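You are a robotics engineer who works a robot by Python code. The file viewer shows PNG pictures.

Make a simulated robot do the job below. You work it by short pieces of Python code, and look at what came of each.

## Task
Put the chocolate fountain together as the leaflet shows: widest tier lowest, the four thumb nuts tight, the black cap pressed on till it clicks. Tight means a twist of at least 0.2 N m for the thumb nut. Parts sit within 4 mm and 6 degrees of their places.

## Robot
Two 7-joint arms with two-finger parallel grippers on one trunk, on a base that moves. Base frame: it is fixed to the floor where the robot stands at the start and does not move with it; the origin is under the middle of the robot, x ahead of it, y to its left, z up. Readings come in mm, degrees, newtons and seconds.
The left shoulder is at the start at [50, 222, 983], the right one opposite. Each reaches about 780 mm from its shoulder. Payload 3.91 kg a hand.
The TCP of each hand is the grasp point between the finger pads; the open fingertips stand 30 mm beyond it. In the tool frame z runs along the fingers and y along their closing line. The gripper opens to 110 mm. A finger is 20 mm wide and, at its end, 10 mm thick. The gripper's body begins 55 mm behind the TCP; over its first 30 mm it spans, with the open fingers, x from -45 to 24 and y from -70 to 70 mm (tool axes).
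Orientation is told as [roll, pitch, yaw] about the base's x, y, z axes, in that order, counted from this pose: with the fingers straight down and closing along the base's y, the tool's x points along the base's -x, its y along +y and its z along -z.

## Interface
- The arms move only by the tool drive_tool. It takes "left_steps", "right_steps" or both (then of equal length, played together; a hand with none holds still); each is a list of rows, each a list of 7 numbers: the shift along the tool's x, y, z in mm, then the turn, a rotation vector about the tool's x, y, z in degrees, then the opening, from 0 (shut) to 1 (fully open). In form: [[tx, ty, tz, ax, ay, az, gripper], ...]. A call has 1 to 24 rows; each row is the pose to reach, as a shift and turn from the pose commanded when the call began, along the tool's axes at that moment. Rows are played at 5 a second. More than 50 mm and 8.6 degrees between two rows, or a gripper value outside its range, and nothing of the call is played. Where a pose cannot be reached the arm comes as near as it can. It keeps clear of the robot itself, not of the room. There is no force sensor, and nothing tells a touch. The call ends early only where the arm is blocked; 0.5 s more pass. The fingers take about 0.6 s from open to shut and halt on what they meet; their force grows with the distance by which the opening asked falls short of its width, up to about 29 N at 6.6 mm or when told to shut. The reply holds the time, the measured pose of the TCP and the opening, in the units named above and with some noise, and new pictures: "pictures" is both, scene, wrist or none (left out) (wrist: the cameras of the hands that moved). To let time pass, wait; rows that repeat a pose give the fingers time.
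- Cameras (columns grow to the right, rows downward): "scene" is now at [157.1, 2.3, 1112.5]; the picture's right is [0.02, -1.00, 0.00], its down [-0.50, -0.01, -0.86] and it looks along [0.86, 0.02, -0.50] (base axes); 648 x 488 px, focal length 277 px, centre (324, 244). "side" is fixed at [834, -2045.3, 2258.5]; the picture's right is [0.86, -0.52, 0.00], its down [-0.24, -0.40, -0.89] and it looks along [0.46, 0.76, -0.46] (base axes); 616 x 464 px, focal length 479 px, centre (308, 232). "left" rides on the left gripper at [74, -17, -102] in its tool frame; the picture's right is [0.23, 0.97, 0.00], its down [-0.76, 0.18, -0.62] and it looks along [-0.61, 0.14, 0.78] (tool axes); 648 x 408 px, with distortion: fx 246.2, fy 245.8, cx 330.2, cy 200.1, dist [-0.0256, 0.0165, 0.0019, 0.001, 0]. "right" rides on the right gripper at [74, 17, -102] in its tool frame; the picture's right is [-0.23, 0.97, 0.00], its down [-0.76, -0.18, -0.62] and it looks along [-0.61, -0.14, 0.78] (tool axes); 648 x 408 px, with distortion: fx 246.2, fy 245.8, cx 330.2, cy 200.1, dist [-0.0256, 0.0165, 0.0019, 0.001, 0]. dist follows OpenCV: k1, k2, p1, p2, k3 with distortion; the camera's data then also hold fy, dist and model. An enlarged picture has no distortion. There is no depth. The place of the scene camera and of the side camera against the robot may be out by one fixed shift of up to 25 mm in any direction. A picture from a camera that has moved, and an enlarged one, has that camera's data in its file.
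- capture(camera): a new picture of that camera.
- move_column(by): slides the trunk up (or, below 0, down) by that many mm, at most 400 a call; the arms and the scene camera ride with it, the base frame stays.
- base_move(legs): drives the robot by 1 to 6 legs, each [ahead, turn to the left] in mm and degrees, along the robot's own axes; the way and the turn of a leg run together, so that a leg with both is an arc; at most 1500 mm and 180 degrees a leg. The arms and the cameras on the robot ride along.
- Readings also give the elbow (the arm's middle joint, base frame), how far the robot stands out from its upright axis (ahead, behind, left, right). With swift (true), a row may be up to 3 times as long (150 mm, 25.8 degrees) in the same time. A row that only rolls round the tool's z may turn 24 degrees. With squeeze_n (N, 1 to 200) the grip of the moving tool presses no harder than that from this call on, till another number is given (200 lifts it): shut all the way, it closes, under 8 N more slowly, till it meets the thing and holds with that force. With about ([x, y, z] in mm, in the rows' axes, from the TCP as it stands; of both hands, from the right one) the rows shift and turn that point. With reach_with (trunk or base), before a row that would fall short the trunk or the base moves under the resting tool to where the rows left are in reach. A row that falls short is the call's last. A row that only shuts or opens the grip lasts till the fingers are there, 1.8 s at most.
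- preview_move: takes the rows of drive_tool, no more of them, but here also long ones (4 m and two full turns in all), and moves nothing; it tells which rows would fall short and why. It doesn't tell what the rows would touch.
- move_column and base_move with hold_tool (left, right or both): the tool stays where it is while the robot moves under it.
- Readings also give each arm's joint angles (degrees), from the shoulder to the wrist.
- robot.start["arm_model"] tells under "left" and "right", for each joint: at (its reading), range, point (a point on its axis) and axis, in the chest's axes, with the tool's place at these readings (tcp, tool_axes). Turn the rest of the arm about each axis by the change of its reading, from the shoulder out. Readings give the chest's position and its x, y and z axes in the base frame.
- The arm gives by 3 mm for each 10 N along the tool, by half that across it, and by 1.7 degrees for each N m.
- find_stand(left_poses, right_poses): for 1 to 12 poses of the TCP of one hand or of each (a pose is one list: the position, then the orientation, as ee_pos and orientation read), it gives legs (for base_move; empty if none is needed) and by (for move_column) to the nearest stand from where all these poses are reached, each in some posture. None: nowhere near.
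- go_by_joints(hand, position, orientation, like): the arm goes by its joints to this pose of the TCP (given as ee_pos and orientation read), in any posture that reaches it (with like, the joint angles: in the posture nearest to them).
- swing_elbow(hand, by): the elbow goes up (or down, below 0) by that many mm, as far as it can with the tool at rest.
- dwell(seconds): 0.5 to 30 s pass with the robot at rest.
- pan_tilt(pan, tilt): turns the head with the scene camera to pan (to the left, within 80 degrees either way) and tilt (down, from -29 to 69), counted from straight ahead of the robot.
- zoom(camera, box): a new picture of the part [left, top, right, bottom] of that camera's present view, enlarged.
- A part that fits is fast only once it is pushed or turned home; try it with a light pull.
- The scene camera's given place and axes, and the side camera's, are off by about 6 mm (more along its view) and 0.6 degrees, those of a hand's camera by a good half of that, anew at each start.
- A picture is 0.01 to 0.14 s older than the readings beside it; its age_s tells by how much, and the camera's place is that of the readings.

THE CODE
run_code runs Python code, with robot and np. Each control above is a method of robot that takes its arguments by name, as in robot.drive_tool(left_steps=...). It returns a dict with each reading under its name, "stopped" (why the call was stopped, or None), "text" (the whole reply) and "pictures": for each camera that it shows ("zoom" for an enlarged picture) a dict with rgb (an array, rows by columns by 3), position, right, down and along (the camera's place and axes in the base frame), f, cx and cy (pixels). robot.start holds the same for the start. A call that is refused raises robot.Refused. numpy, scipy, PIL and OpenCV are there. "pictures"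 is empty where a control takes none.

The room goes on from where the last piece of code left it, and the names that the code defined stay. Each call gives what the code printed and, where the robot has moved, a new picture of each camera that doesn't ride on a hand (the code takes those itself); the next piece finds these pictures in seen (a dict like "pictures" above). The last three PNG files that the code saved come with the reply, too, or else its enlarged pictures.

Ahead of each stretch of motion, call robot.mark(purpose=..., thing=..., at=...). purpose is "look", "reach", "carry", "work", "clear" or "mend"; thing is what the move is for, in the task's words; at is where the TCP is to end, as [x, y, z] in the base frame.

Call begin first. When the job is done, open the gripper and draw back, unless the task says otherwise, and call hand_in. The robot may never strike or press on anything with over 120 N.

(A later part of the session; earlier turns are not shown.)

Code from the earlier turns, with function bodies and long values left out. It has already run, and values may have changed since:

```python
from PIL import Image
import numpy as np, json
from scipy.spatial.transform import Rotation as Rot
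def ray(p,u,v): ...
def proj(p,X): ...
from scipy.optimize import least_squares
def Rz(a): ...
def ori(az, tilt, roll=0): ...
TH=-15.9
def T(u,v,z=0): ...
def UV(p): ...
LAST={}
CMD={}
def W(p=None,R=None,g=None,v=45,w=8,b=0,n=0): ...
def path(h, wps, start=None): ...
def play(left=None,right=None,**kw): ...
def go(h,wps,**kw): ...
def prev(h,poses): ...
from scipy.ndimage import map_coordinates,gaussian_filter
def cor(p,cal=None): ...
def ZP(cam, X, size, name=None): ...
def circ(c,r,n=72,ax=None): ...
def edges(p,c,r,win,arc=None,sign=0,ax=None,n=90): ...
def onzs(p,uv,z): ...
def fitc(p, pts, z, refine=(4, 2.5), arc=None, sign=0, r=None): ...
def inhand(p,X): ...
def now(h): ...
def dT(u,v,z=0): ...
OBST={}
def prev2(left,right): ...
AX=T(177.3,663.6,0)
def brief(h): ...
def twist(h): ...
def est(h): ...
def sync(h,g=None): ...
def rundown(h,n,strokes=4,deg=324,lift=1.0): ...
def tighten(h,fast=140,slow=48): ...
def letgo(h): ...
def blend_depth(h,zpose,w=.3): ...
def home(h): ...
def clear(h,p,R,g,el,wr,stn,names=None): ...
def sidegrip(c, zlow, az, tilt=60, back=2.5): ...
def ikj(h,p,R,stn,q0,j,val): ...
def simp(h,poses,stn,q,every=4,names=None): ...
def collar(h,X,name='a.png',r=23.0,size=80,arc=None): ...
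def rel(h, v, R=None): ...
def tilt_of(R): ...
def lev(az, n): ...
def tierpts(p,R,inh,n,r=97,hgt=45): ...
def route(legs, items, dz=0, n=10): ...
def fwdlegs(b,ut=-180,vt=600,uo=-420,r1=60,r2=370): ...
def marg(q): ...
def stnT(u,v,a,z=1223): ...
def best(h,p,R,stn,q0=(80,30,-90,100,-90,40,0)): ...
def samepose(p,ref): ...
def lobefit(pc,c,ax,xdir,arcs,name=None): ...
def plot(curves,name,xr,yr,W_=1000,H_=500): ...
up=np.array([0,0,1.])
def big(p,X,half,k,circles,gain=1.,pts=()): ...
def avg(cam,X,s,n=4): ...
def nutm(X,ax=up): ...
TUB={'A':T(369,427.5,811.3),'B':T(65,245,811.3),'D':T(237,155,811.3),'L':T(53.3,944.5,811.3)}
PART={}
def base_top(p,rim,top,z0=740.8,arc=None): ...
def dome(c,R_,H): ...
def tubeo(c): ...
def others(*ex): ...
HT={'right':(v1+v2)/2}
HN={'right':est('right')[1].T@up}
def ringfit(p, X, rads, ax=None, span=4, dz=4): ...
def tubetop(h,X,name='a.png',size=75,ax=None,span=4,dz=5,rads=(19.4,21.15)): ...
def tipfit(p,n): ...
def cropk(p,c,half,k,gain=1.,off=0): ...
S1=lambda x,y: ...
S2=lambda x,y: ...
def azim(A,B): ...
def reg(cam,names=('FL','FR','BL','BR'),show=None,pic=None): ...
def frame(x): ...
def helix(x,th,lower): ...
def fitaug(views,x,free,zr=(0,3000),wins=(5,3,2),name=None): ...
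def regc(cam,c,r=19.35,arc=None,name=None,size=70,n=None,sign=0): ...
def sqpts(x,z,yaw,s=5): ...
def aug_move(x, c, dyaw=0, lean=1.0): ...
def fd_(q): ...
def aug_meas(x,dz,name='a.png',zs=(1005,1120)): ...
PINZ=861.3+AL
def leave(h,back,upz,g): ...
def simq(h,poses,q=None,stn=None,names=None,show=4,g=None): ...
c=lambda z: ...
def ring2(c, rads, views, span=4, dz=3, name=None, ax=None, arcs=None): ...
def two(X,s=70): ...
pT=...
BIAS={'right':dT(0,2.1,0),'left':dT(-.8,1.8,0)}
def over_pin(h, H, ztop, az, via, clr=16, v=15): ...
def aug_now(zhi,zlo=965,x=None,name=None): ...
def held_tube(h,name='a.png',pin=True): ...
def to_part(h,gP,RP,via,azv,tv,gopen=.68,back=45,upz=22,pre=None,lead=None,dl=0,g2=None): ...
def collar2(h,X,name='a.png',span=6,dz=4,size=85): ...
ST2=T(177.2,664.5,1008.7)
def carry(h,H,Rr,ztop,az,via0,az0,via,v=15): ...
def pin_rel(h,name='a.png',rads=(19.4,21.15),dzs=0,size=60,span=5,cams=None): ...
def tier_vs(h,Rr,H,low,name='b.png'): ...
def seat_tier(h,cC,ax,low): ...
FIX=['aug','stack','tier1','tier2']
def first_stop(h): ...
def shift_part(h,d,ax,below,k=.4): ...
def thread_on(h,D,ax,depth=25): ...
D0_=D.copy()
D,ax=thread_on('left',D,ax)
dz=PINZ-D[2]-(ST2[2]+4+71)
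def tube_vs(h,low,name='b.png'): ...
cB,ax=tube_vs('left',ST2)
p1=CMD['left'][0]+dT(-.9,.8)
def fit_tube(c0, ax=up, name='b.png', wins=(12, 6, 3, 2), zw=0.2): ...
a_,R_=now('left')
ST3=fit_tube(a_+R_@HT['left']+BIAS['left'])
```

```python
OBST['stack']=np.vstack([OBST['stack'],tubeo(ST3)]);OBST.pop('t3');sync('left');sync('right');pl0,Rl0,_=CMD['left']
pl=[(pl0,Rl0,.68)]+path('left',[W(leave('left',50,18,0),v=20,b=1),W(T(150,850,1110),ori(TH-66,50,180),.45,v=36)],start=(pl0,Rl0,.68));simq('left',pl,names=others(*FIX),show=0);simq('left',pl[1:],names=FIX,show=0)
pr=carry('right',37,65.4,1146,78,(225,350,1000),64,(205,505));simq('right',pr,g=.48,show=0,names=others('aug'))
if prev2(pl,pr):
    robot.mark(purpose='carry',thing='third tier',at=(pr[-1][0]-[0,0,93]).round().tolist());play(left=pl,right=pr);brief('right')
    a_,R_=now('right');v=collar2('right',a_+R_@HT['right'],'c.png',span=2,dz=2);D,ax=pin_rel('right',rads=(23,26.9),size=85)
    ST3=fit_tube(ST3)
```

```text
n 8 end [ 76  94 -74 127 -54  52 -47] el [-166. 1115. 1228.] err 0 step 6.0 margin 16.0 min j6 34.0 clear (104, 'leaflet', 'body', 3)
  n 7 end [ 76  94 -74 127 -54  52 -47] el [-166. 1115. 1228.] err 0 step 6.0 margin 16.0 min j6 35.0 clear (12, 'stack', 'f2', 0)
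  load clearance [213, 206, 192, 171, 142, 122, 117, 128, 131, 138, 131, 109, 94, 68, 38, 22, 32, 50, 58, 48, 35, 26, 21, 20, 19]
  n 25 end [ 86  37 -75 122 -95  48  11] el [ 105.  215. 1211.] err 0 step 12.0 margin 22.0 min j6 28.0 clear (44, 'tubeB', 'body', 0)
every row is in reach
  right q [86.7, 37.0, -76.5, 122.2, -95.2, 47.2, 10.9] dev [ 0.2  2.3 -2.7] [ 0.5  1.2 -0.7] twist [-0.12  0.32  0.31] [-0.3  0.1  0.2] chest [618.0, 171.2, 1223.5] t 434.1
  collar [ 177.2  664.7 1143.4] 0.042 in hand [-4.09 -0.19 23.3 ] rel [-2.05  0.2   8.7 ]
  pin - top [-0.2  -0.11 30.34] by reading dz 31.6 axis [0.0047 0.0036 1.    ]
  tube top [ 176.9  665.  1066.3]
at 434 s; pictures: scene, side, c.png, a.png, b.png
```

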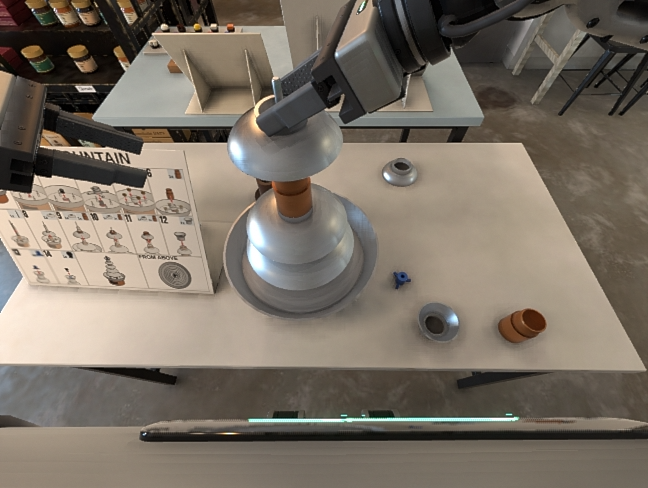

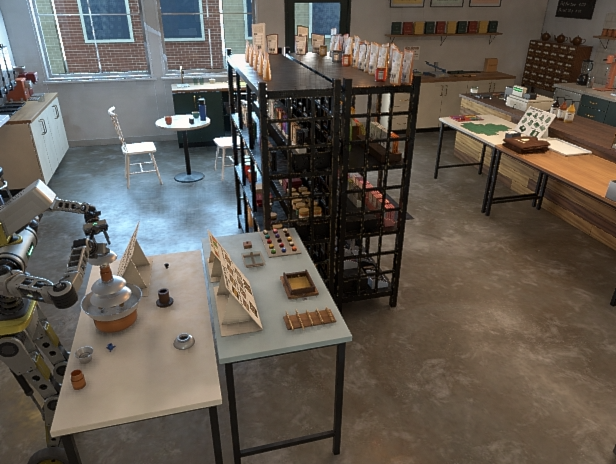

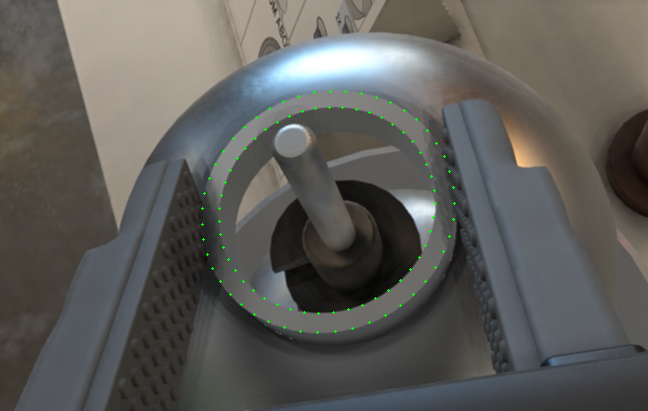

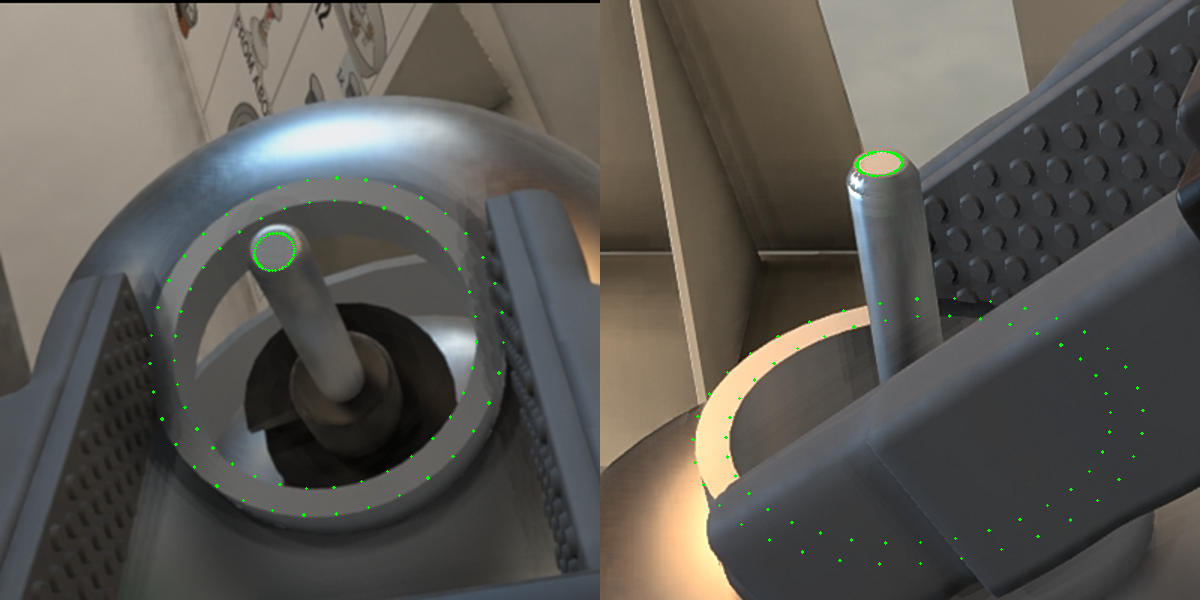

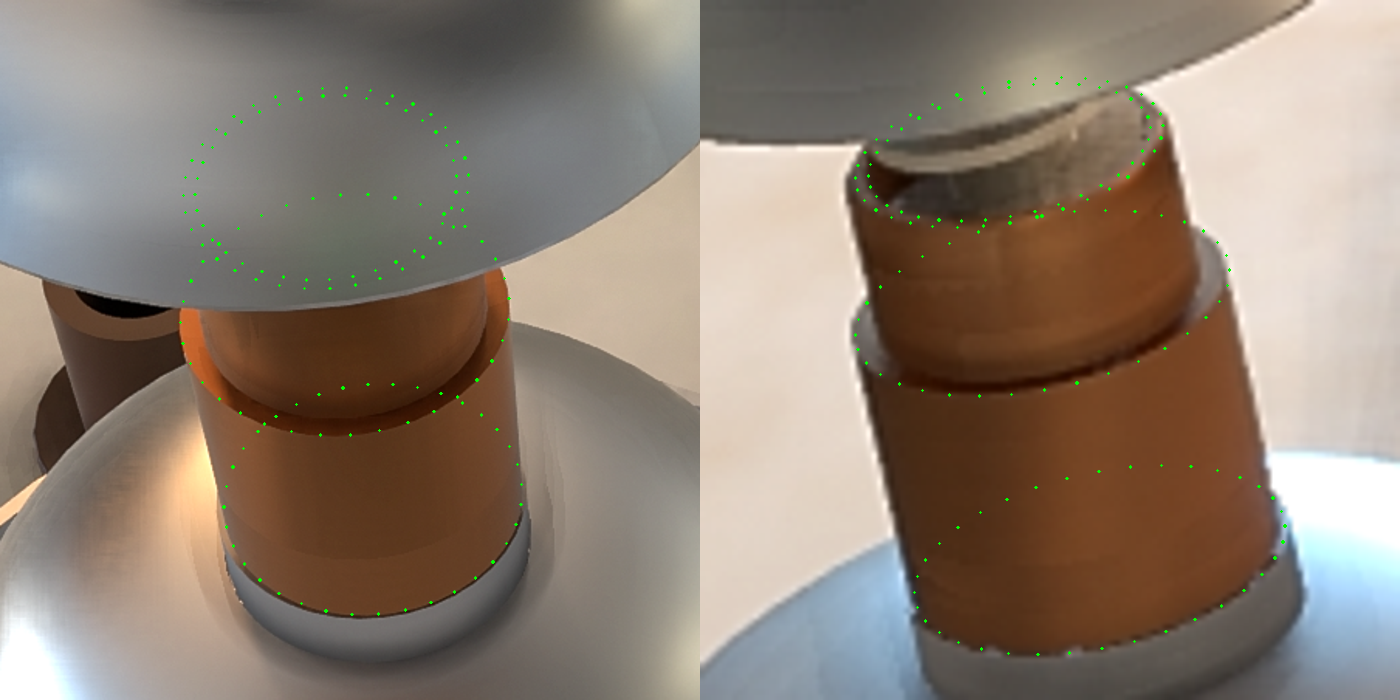

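```python
ST3=T(176.6,665.0,1066.5);p1,R1=shift_part('right',dT(-.9,.3),ax,6);dz=(PINZ-D[2])-(ST3[2]+16.5)
go('right',[W(p1-[0,0,12],R1,v=12,b=.5),W(p1-[0,0,dz-10],v=16,b=.5),W(p1-[0,0,dz],v=10)]);brief('right')
cC,ax=tier_vs('right',65.4,37,ST3,'a.png');a_,R_=now('right')
def seat_tier(h,cC,ax,low):
    p1,R1=shift_part(h,.8*np.r_[(low-cC)[:2],0],ax,6);dz=cC[2]-(low[2]-14)
    go(h,[W(p1-[0,0,1.5],R1,v=3),W(p1-[0,0,10],v=3.5,b=.5),W(p1-[0,0,dz+1.5],v=6)]);brief(h)
if np.linalg.norm(cC-(a_+R_@HT['right']+BIAS['right']))<2.2:
    seat_tier('right',cC,ax,ST3);cC,ax=tier_vs('right',65.4,37,ST3);ZP('right',cC-BIAS['right'],70,'c.png')
```

```text
right q [79.0, 37.7, -81.0, 123.4, -105.3, 42.6, 11.2] dev [-1.9  1.7 -0.3] [-1.   2.5  0.2] twist [-0.15  0.47  0.28] [-0.2  0.3  0.2] chest [618.0, 171.1, 1223.5] t 435.4
  by rim [ 175.2  665.6 1083.2] err 0.13 [58, 57] by hand [ 174.4  666.  1084.1] below [ 176.6  665.  1066.5] axis [0.0052 0.0034 1.    ]
  right q [75.8, 38.0, -83.8, 122.5, -109.4, 39.3, 10.3] dev [-0.7  1.2  1.4] [-0.2  2.1  2.6] twist [0.19 0.12 0.32] [-0.1  0.1  0.3] chest [618.2, 173.1, 1222.7] t 437.5
  by rim [ 176.3  664.9 1053. ] err 0.17 [56, 62] by hand [ 176.9  665.5 1053.8] below [ 176.6  665.  1066.5] axis [-0.001  -0.0053  1.    ]
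at 438 s; pictures: scene, side, a.png, b.png, c.png
```

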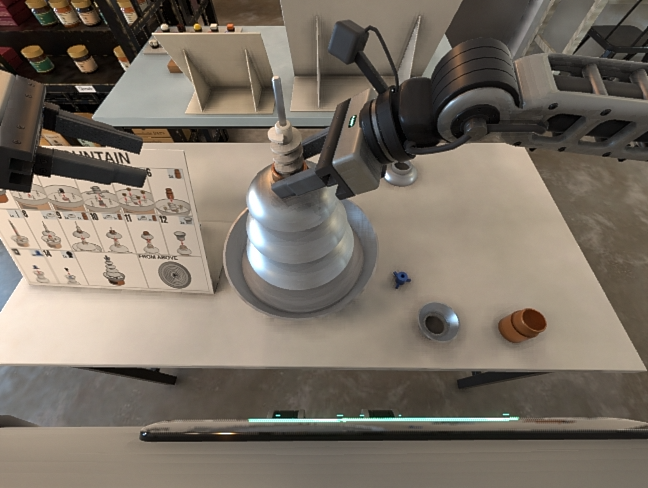

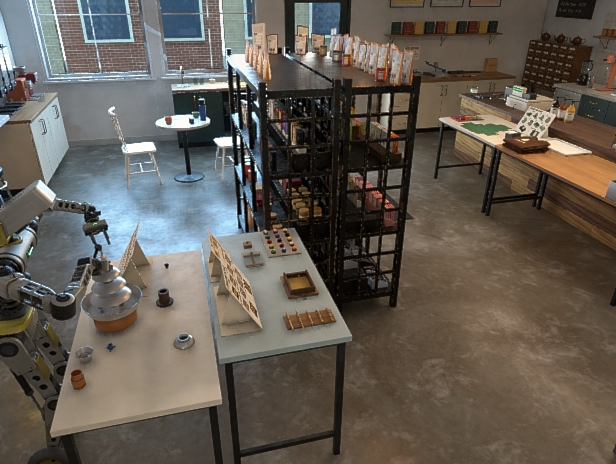

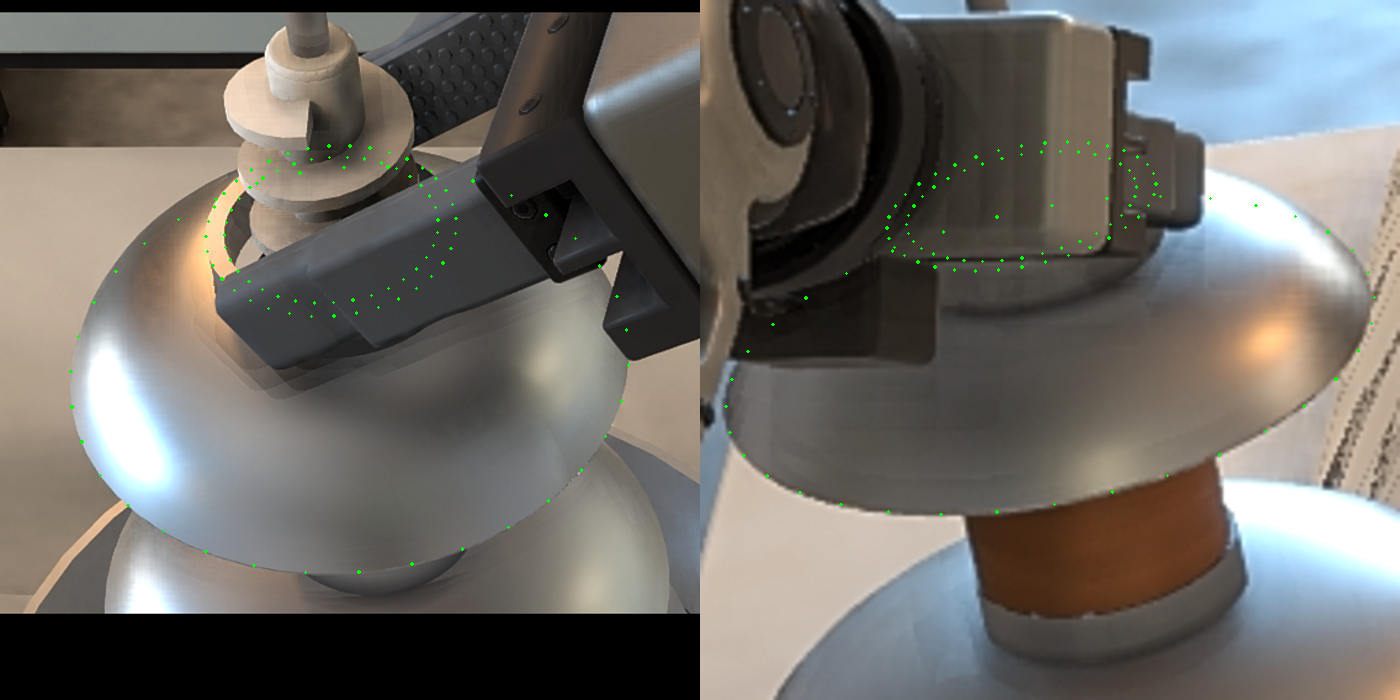

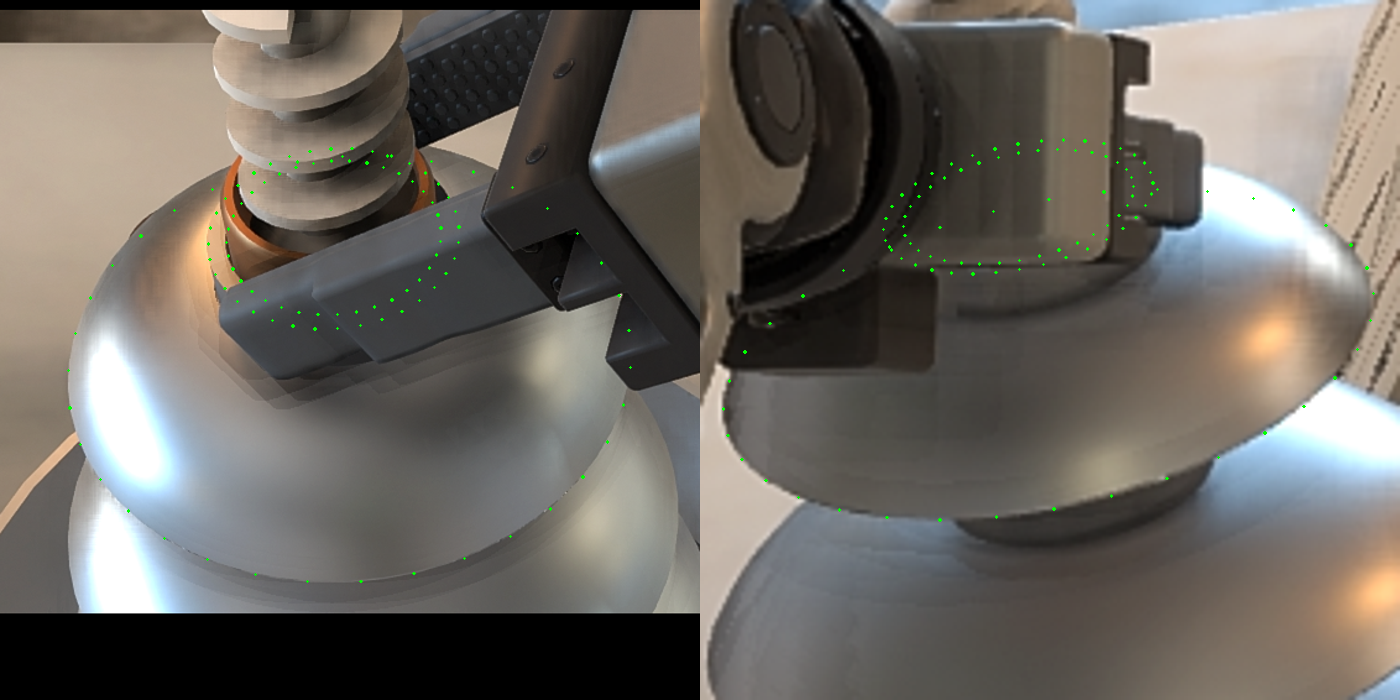

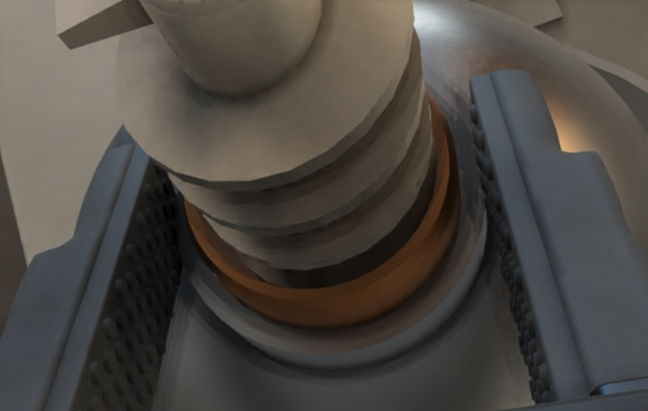

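```python
OBST['tier3']=dome(np.r_[AX[:2],1053],65.4,37);FIX.append('tier3');sync('right')
for azp,azv in((55,72),(70,76),(80,80)):
    gP,RP=sidegrip(TUB['B'],751,azp,55,5);pr=to_part('right',gP,RP,(140,390,985),azv,55,gopen=.7,pre=gP-RP[:,2]*7,lead=gP-RP[:,2]*65+[0,0,40]);print('==',azp);q=simq('right',pr,names=others('tubeB',*FIX),show=0);simq('right',pr[1:],names=FIX,show=0);simq('right',pr,names=['tubeB'],show=0)
    gQ,RQ=sidegrip(AX,1210,78,55,5);ps2=path('right',[W(gP+[0,0,70],v=25,b=1),W(T(130,330,1000),ori(TH+72,55,180),v=44,b=2),W(T(190,490,1225),ori(TH+77,55,180),v=44,b=2),W(gQ,RQ,v=40,b=1),W(gQ-[0,0,140],v=40)],start=(gP,RP,.47));simq('right',ps2,q,names=others('tubeB',*FIX),show=0)
```

```text
== 55
  n 19 end [  46   81 -123   89   36   43 -171] el [-103.   84. 1170.] err 0 step 18.0 margin 1.0 min j6 28.0 clear (88, 'crown', 'f2', 18)
  n 18 end [  46   81 -123   89   36   43 -171] el [-103.   84. 1170.] err 0 step 18.0 margin 1.0 min j6 28.0 clear (15, 'tier3', 'f1', 0)
  n 19 end [  46   81 -123   89   36   43 -171] el [-103.   84. 1170.] err 0 step 18.0 margin 1.0 min j6 28.0 clear (12, 'tubeB', 'f2', 18)
  n 22 end [  76   37  -79  123 -106   44   10] el [  98.  215. 1167.] err 0 step 16.0 margin 4.0 min j6 31.0 clear (87, 'crown', 'f2', 0)
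== 70
  n 19 end [  38   79 -108   81   10   48 -155] el [-100.   87. 1160.] err 0 step 18.0 margin 12.0 min j6 32.0 clear (102, 'crown', 'f2', 18)
  n 18 end [  38   79 -108   81   10   48 -155] el [-100.   87. 1160.] err 0 step 18.0 margin 12.0 min j6 32.0 clear (15, 'tier3', 'f1', 0)
  n 19 end [  38   79 -108   81   10   48 -155] el [-100.   87. 1160.] err 0 step 18.0 margin 12.0 min j6 32.0 clear (12, 'tubeB', 'f1', 17)
  n 22 end [  77   38  -80  123 -106   43   11] el [  99.  214. 1172.] err 0 step 14.0 margin 15.0 min j6 38.0 clear (96, 'crown', 'f2', 0)
== 80
  n 19 end [  34   77  -99   76   -5   55 -149] el [ -94.   91. 1149.] err 0 step 18.0 margin 13.0 min j6 34.0 clear (109, 'crown', 'f2', 18)
  n 18 end [  34   77  -99   76   -5   55 -149] el [ -94.   91. 1149.] err 0 step 18.0 margin 13.0 min j6 34.0 clear (15, 'tier3', 'f1', 0)
  n 19 end [  34   77  -99   76   -5   55 -149] el [ -94.   91. 1149.] err 0 step 18.0 margin 13.0 min j6 34.0 clear (13, 'tubeB', 'f1', 17)
  n 22 end [  75   37  -78  123 -107   44   10] el [  98.  216. 1163.] err 0 step 14.0 margin 15.0 min j6 38.0 clear (103, 'crown', 'f2', 0)
at 438 s; pictures: none, as the robot has not moved
```

```python
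gP,RP=sidegrip(TUB['B'],751,78,55,5);pr=to_part('right',gP,RP,(140,390,985),78,55,gopen=.7,pre=gP-RP[:,2]*7,lead=gP-RP[:,2]*65+[0,0,40]);prev('right',pr)
robot.mark(purpose='reach',thing='copper tube',at=gP.round().tolist());play(right=pr);brief('right')
want=RP.T@(TUB['B']-gP);vR=tubetop('right',TUB['B'],'a.png',span=6,dz=4);print(want)
if np.linalg.norm(vR-want-[0,0,7])<6:
    p_,R_,g=CMD['right'];p2=p_+R_@(vR-want);play(right=[(p2,R_,.62),(p2,R_,.56),(p2,R_,0)]);print(LAST['right_width']);brief('right')
    a_,R_=now('right');HT['right']=tubetop('right',a_+R_@want,'c.png',span=3,dz=3);HN['right']=est('right')[1].T@up
vw=two(np.r_[AX[:2],1080],170);Image.fromarray(np.hstack([vw[0]['rgb'][:464],vw[1]['rgb']])).save('b.png')
```

```text
every row is in reach
  right q [36.2, 76.9, -102.6, 77.0, -1.4, 53.3, -150.6] dev [-0.9 -0.  -2.5] [-0.5 -0.5 -2.2] twist [ 0.03 -0.05  0.04] [ 0.1 -0.1 -0.2] chest [617.8, 171.6, 1221.1] t 442.1
  top [ 63.4 240.2 812.6] in hand [38.75  3.19 -5.04]
[36.52698609  0.         -8.68241933]
50.4
  right q [36.5, 76.5, -102.4, 77.3, -1.9, 52.8, -149.9] dev [-1.   0.4 -2.5] [-1.7  0.2 -1.7] twist [0.06 0.02 0.07] [ 0.  -0.1 -0.1] chest [617.8, 171.6, 1221.1] t 443.2
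  top [ 63.7 240.4 812.7] in hand [36.6   0.47 -8.83]
at 443 s; pictures: scene, side, a.png, c.png, b.png
```

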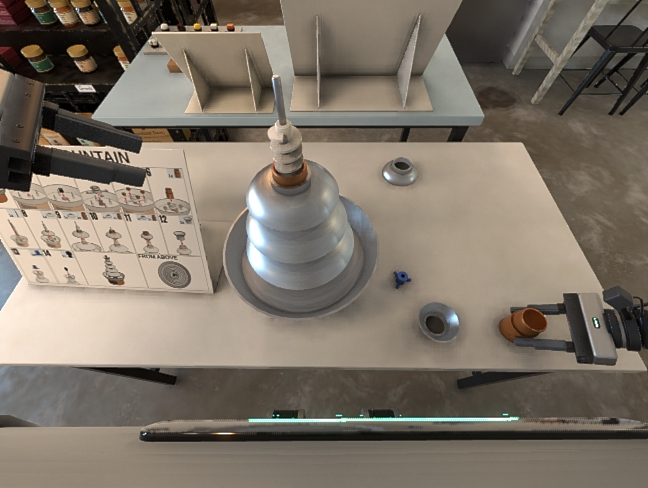

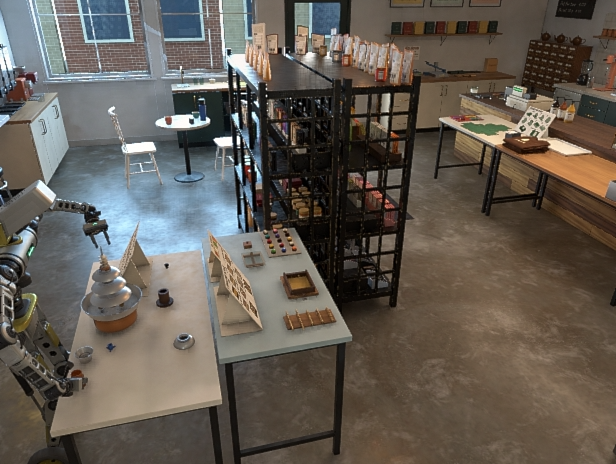

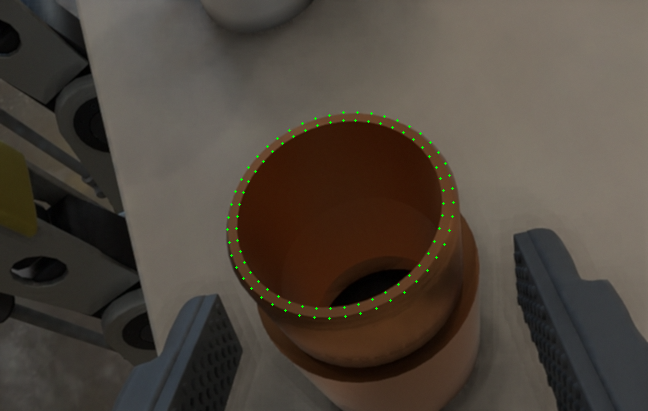

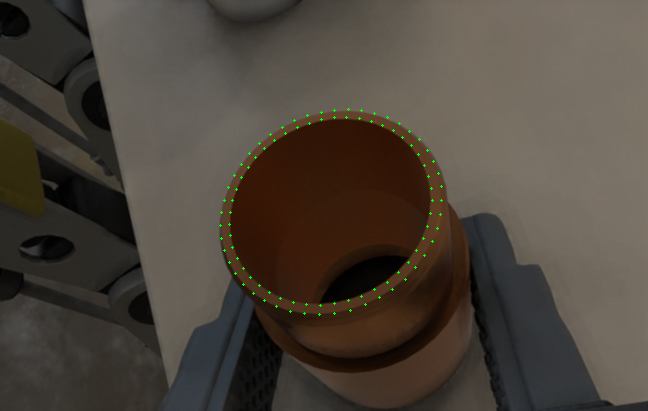

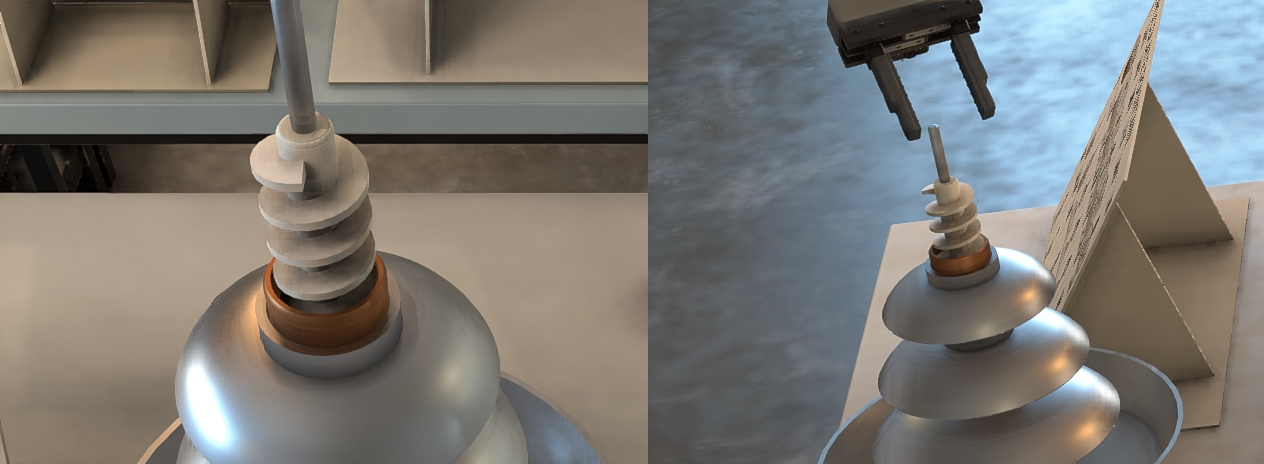

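```python
def pin_now():
    X=np.r_[pT[:2],PINZ];sv=cor(avg('scene',X,40,2));c=ringfit(sv,X,(2.45,2.9),span=4,dz=.01);sd=fd_(avg('side',X,40,8));im=sd['rgb'].astype(float);us=[]
    for dz in np.arange(6,20,1.):
        u,v=proj(sd,X-[0,0,dz])[0];xs=np.arange(u-11,u+11.01,.25);g=np.linalg.norm(np.gradient(np.stack([map_coordinates(im[...,k],[np.full_like(xs,v-.5),xs-.5],order=3) for k in range(3)],1),axis=0),axis=1);w=int(round(8/.82*4));s=g[:-w]+g[w:];i=np.argmax(s);us.append((xs[i]+xs[i+w])/2-u)
    u,v=proj(sd,X)[0];o,d=ray(sd,u+np.median(us),v);n=np.cross(d,up);n/=np.linalg.norm(n);o2=sv['position'];d2=c-o2;P=o2+d2*((o-o2)@n)/(d2@n);print('  pin',UV(P),np.std(us).round(2));return P
pT=pin_now();OBST.pop('tubeB');sync('right')
pr=carry('right',71,26,1196,78,(130,335,1040),77,(185,505));simq('right',pr,g=.47,show=0,names=others('aug'));prev('right',pr)
robot.mark(purpose='carry',thing='copper tube',at=(pr[-1][0]-[0,0,72]).round().tolist());play(right=pr);brief('right')
def first_stop2(h,rads=(19.4,21.15),size=60):
    a_,R_=now(h);X=a_+R_@HT[h];ax=R_@HN[h];hv=avg(h,X,size,2);c=ringfit(hv,X,rads,ax,span=1.5,dz=.01);sv=cor(avg('scene',X,size+10,2));cs=ringfit(sv,X+BIAS[h],rads,ax,span=3,dz=.01)
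    pin=pT;c2=ringfit(hv,pin-BIAS[h],(2.45,2.9),span=5,dz=.01);A=np.zeros((3,3));b=np.zeros(3)
    for p,P,Q_ in((cor(hv),c2,c),(sv,pin,cs)):
        d=P-p['position'];d/=np.linalg.norm(d);M=np.eye(3)-np.outer(d,d);A+=M;b+=M@(P-Q_)
    D=np.linalg.solve(A,b);Image.fromarray(np.hstack([big(hv,c,200,1.5,[(c,r,ax) for r in rads]+[(c2,2.45)]),big(sv,cs,200,1.5,[(cs,r,ax) for r in rads])])).save('a.png')
    print('  in hand',inhand(hv,c).round(2),HT[h].round(2),'pin - top',(Rz(TH).T@D).round(2),'by reading',(Rz(TH).T@(pin-X-BIAS[h])).round(1),'axis',(Rz(TH).T@ax).round(4));return D,ax
D,ax=first_stop2('right')
```

```text
pin [ 176.6  664.7 1174.9] 0.89
  load clearance [277, 274, 271, 261, 238, 215, 200, 192, 193, 192, 173, 163, 154, 132, 104, 71, 41, 25, 24, 25, 21, 20, 19, 17, 8]
  n 25 end [ 85  36 -74 122 -97  49  12] el [ 106.  218. 1204.] err 0 step 14.0 margin 16.0 min j6 46.0 clear (69, 'stack', 'f2', 24)
every row is in reach
  right q [84.0, 35.9, -73.5, 122.2, -97.4, 49.7, 12.1] dev [ 1.6 -0.4 -1.4] [ 0.5 -1.6 -0.8] twist [-0.26  0.27 -0.32] [-0.4  0.1 -0.3] chest [617.8, 171.6, 1221.2] t 449.1
  in hand [36.72  0.33 -8.8 ] [36.6   0.47 -8.83] pin - top [ -0.68  -0.37 -18.48] by reading [ -1.8  -0.2 -19.6] axis [0.0033 0.0056 1.    ]
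at 449 s; pictures: scene, side, a.png
```

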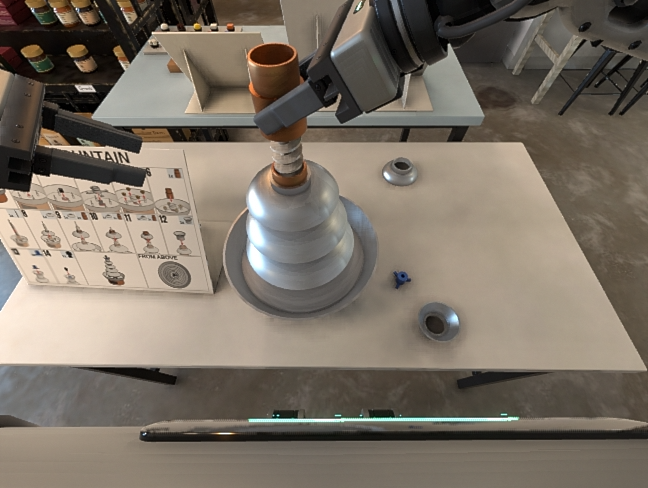

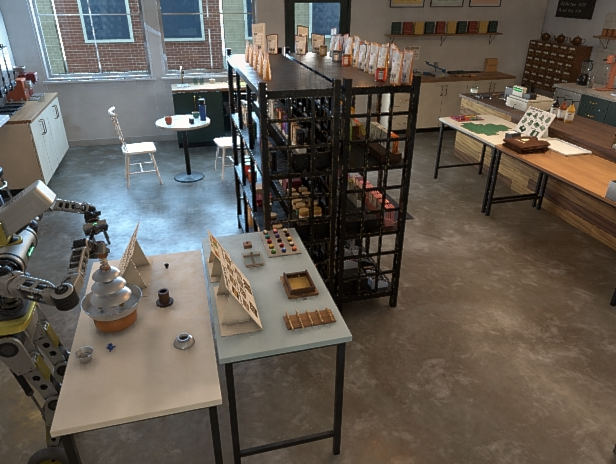

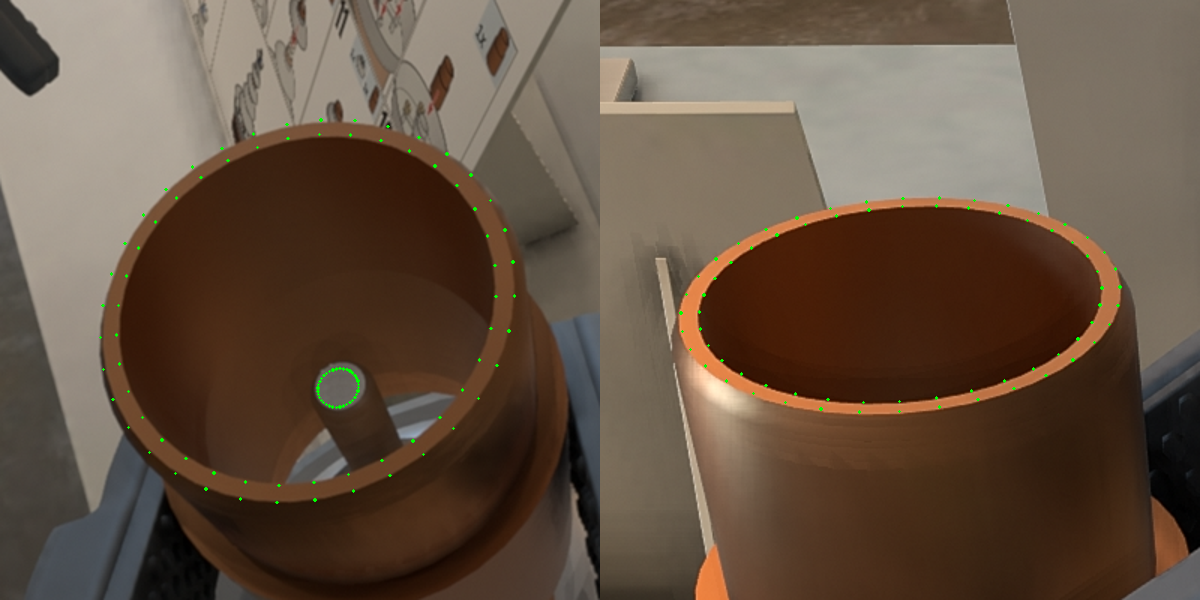

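```python
p1,R1=shift_part('right',.7*np.r_[(D+ax*40)[:2],0],ax,57);dz=PINZ-D[2]-1181.5
go('right',[W(p1-[0,0,dz],R1,v=4)]);D,ax=pin_rel('right','b.png');assert np.linalg.norm(D[:2])<2.5 and abs(D[2]+6.7)<3
D0_=D.copy();D,ax=thread_on('right',D,ax,24);print('went down',D[2]-D0_[2])
if D[2]-D0_[2]>21:
    dz=PINZ-D[2]-(ST3[2]+3.5+71);go('right',[W(CMD['right'][0]-[0,0,dz],v=8)]);D,ax=pin_rel('right');a_,R_=now('right');c4=fit_tube(pT-D,ax,'c.png');print(UV(pT-D),UV(ST3))
```

```text
pin - top [-0.89 -0.85 -6.37] by reading dz -8.0 axis [0.0038 0.0072 1.    ]
  right q [79.9, 36.9, -77.3, 123.2, -103.2, 45.5, 12.0] dev [ 0.8 -0.3 -3.2] [ 1.4 -0.2 -2.7] twist [-0.21  0.4  -0.19] [-0.1  0.1 -0.6] chest [617.9, 171.6, 1220.8] t 451.8
  top [ 176.6  662.9 1155.8] in hand [36.27  0.28 -7.45]
[36.6   0.47 -8.83] 50.4
  pin - top [ 0.3  -0.67 19.67] by reading dz 17.9 axis [0.0028 0.0003 1.    ]
went down 26.040885619990412
  pin - top [ 0.17 -0.4  32.1 ] by reading dz 31.7 axis [ 0.0031 -0.0014  1.    ]
  tube top [ 175.5  665.2 1143.5]
[ 176.5  665.1 1142.8] [ 176.6  665.  1066.5]
at 452 s; pictures: scene, side, b.png, a.png, c.png
```

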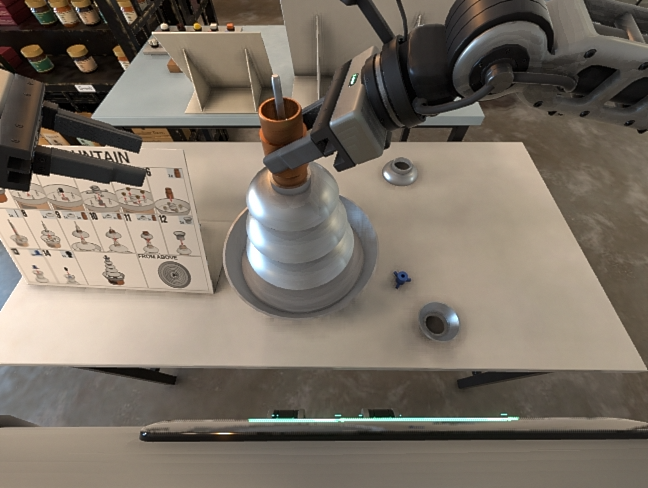

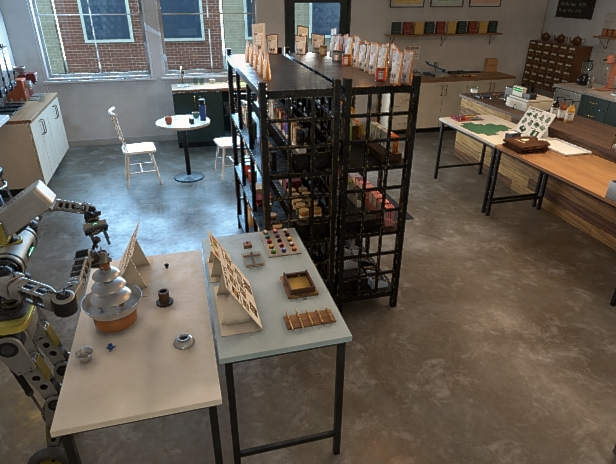

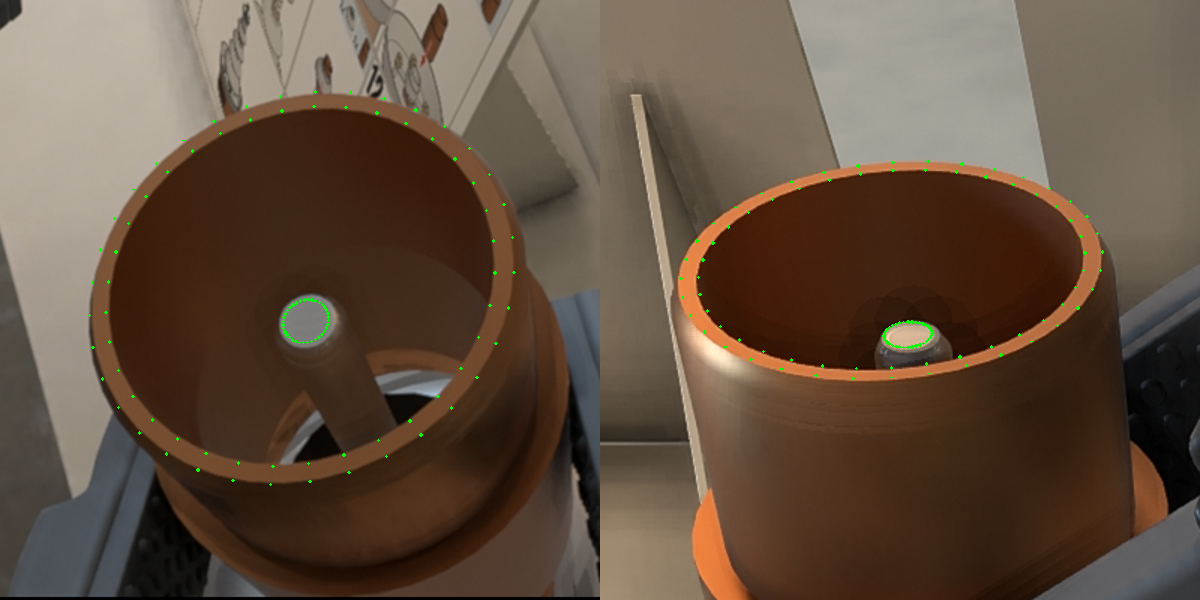

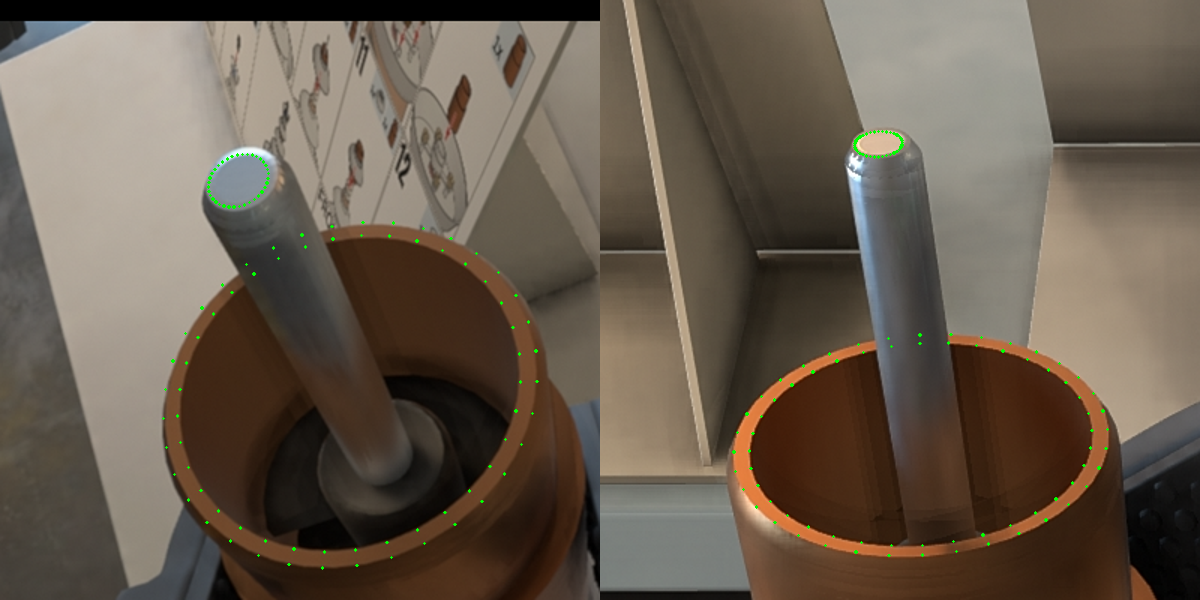

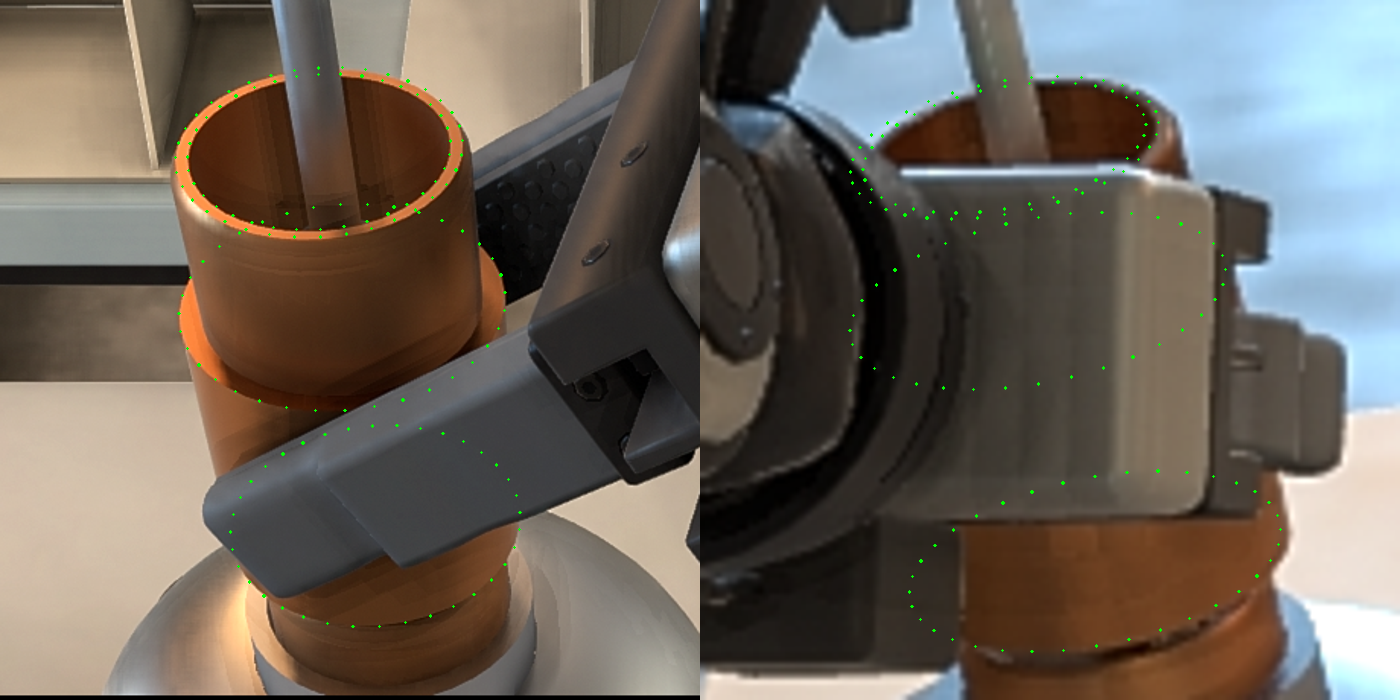

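```python
p1=CMD['right'][0]+dT(0,-.1);go('right',[W(p1-[0,0,3],v=3,b=.5),W(p1-[0,0,10],v=3.5,b=.5),W(p1-[0,0,20.3],v=5.5)]);brief('right')
D,ax=pin_rel('right',size=75);ST4=fit_tube(pT-D,ax,'c.png');print(UV(pT-D))
p=avg('scene',PART['t4'][0]-[0,0,15],110,2);sd=fd_(avg('side',PART['t4'][0]-[0,0,15],110,4));c=ring2(PART['t4'][0],(23,26.9),[cor(p),sd],span=6,dz=4,name='b.png');cr,r_,e=fitc(p,proj(cor(p),circ(np.r_[c[:2],740.8],50,12)),740.8,refine=(5,3,2),arc=[(0,180)]);print(UV(cr),r_,e)
```

```text
right q [75.7, 37.4, -79.4, 123.3, -108.2, 43.0, 11.4] dev [ 0.4 -0.1  0.8] [2.3 0.4 0.8] twist [ 0.01 -0.01 -0.25] [-0.  -0.1 -0.4] chest [617.7, 171.5, 1220.9] t 453.7
  pin - top [ 1.   -0.05 49.39] by reading dz 48.2 axis [-0.0031 -0.0053  1.    ]
  tube top [ 173.3  664.2 1127.5]
[ 175.6  664.7 1125.5]
  ring [501.4 411.2 774.8]
[500.3 411.6 740.8] 50.14710111052553 0.09785960027330631
at 454 s; pictures: scene, side, a.png, c.png, b.png
```

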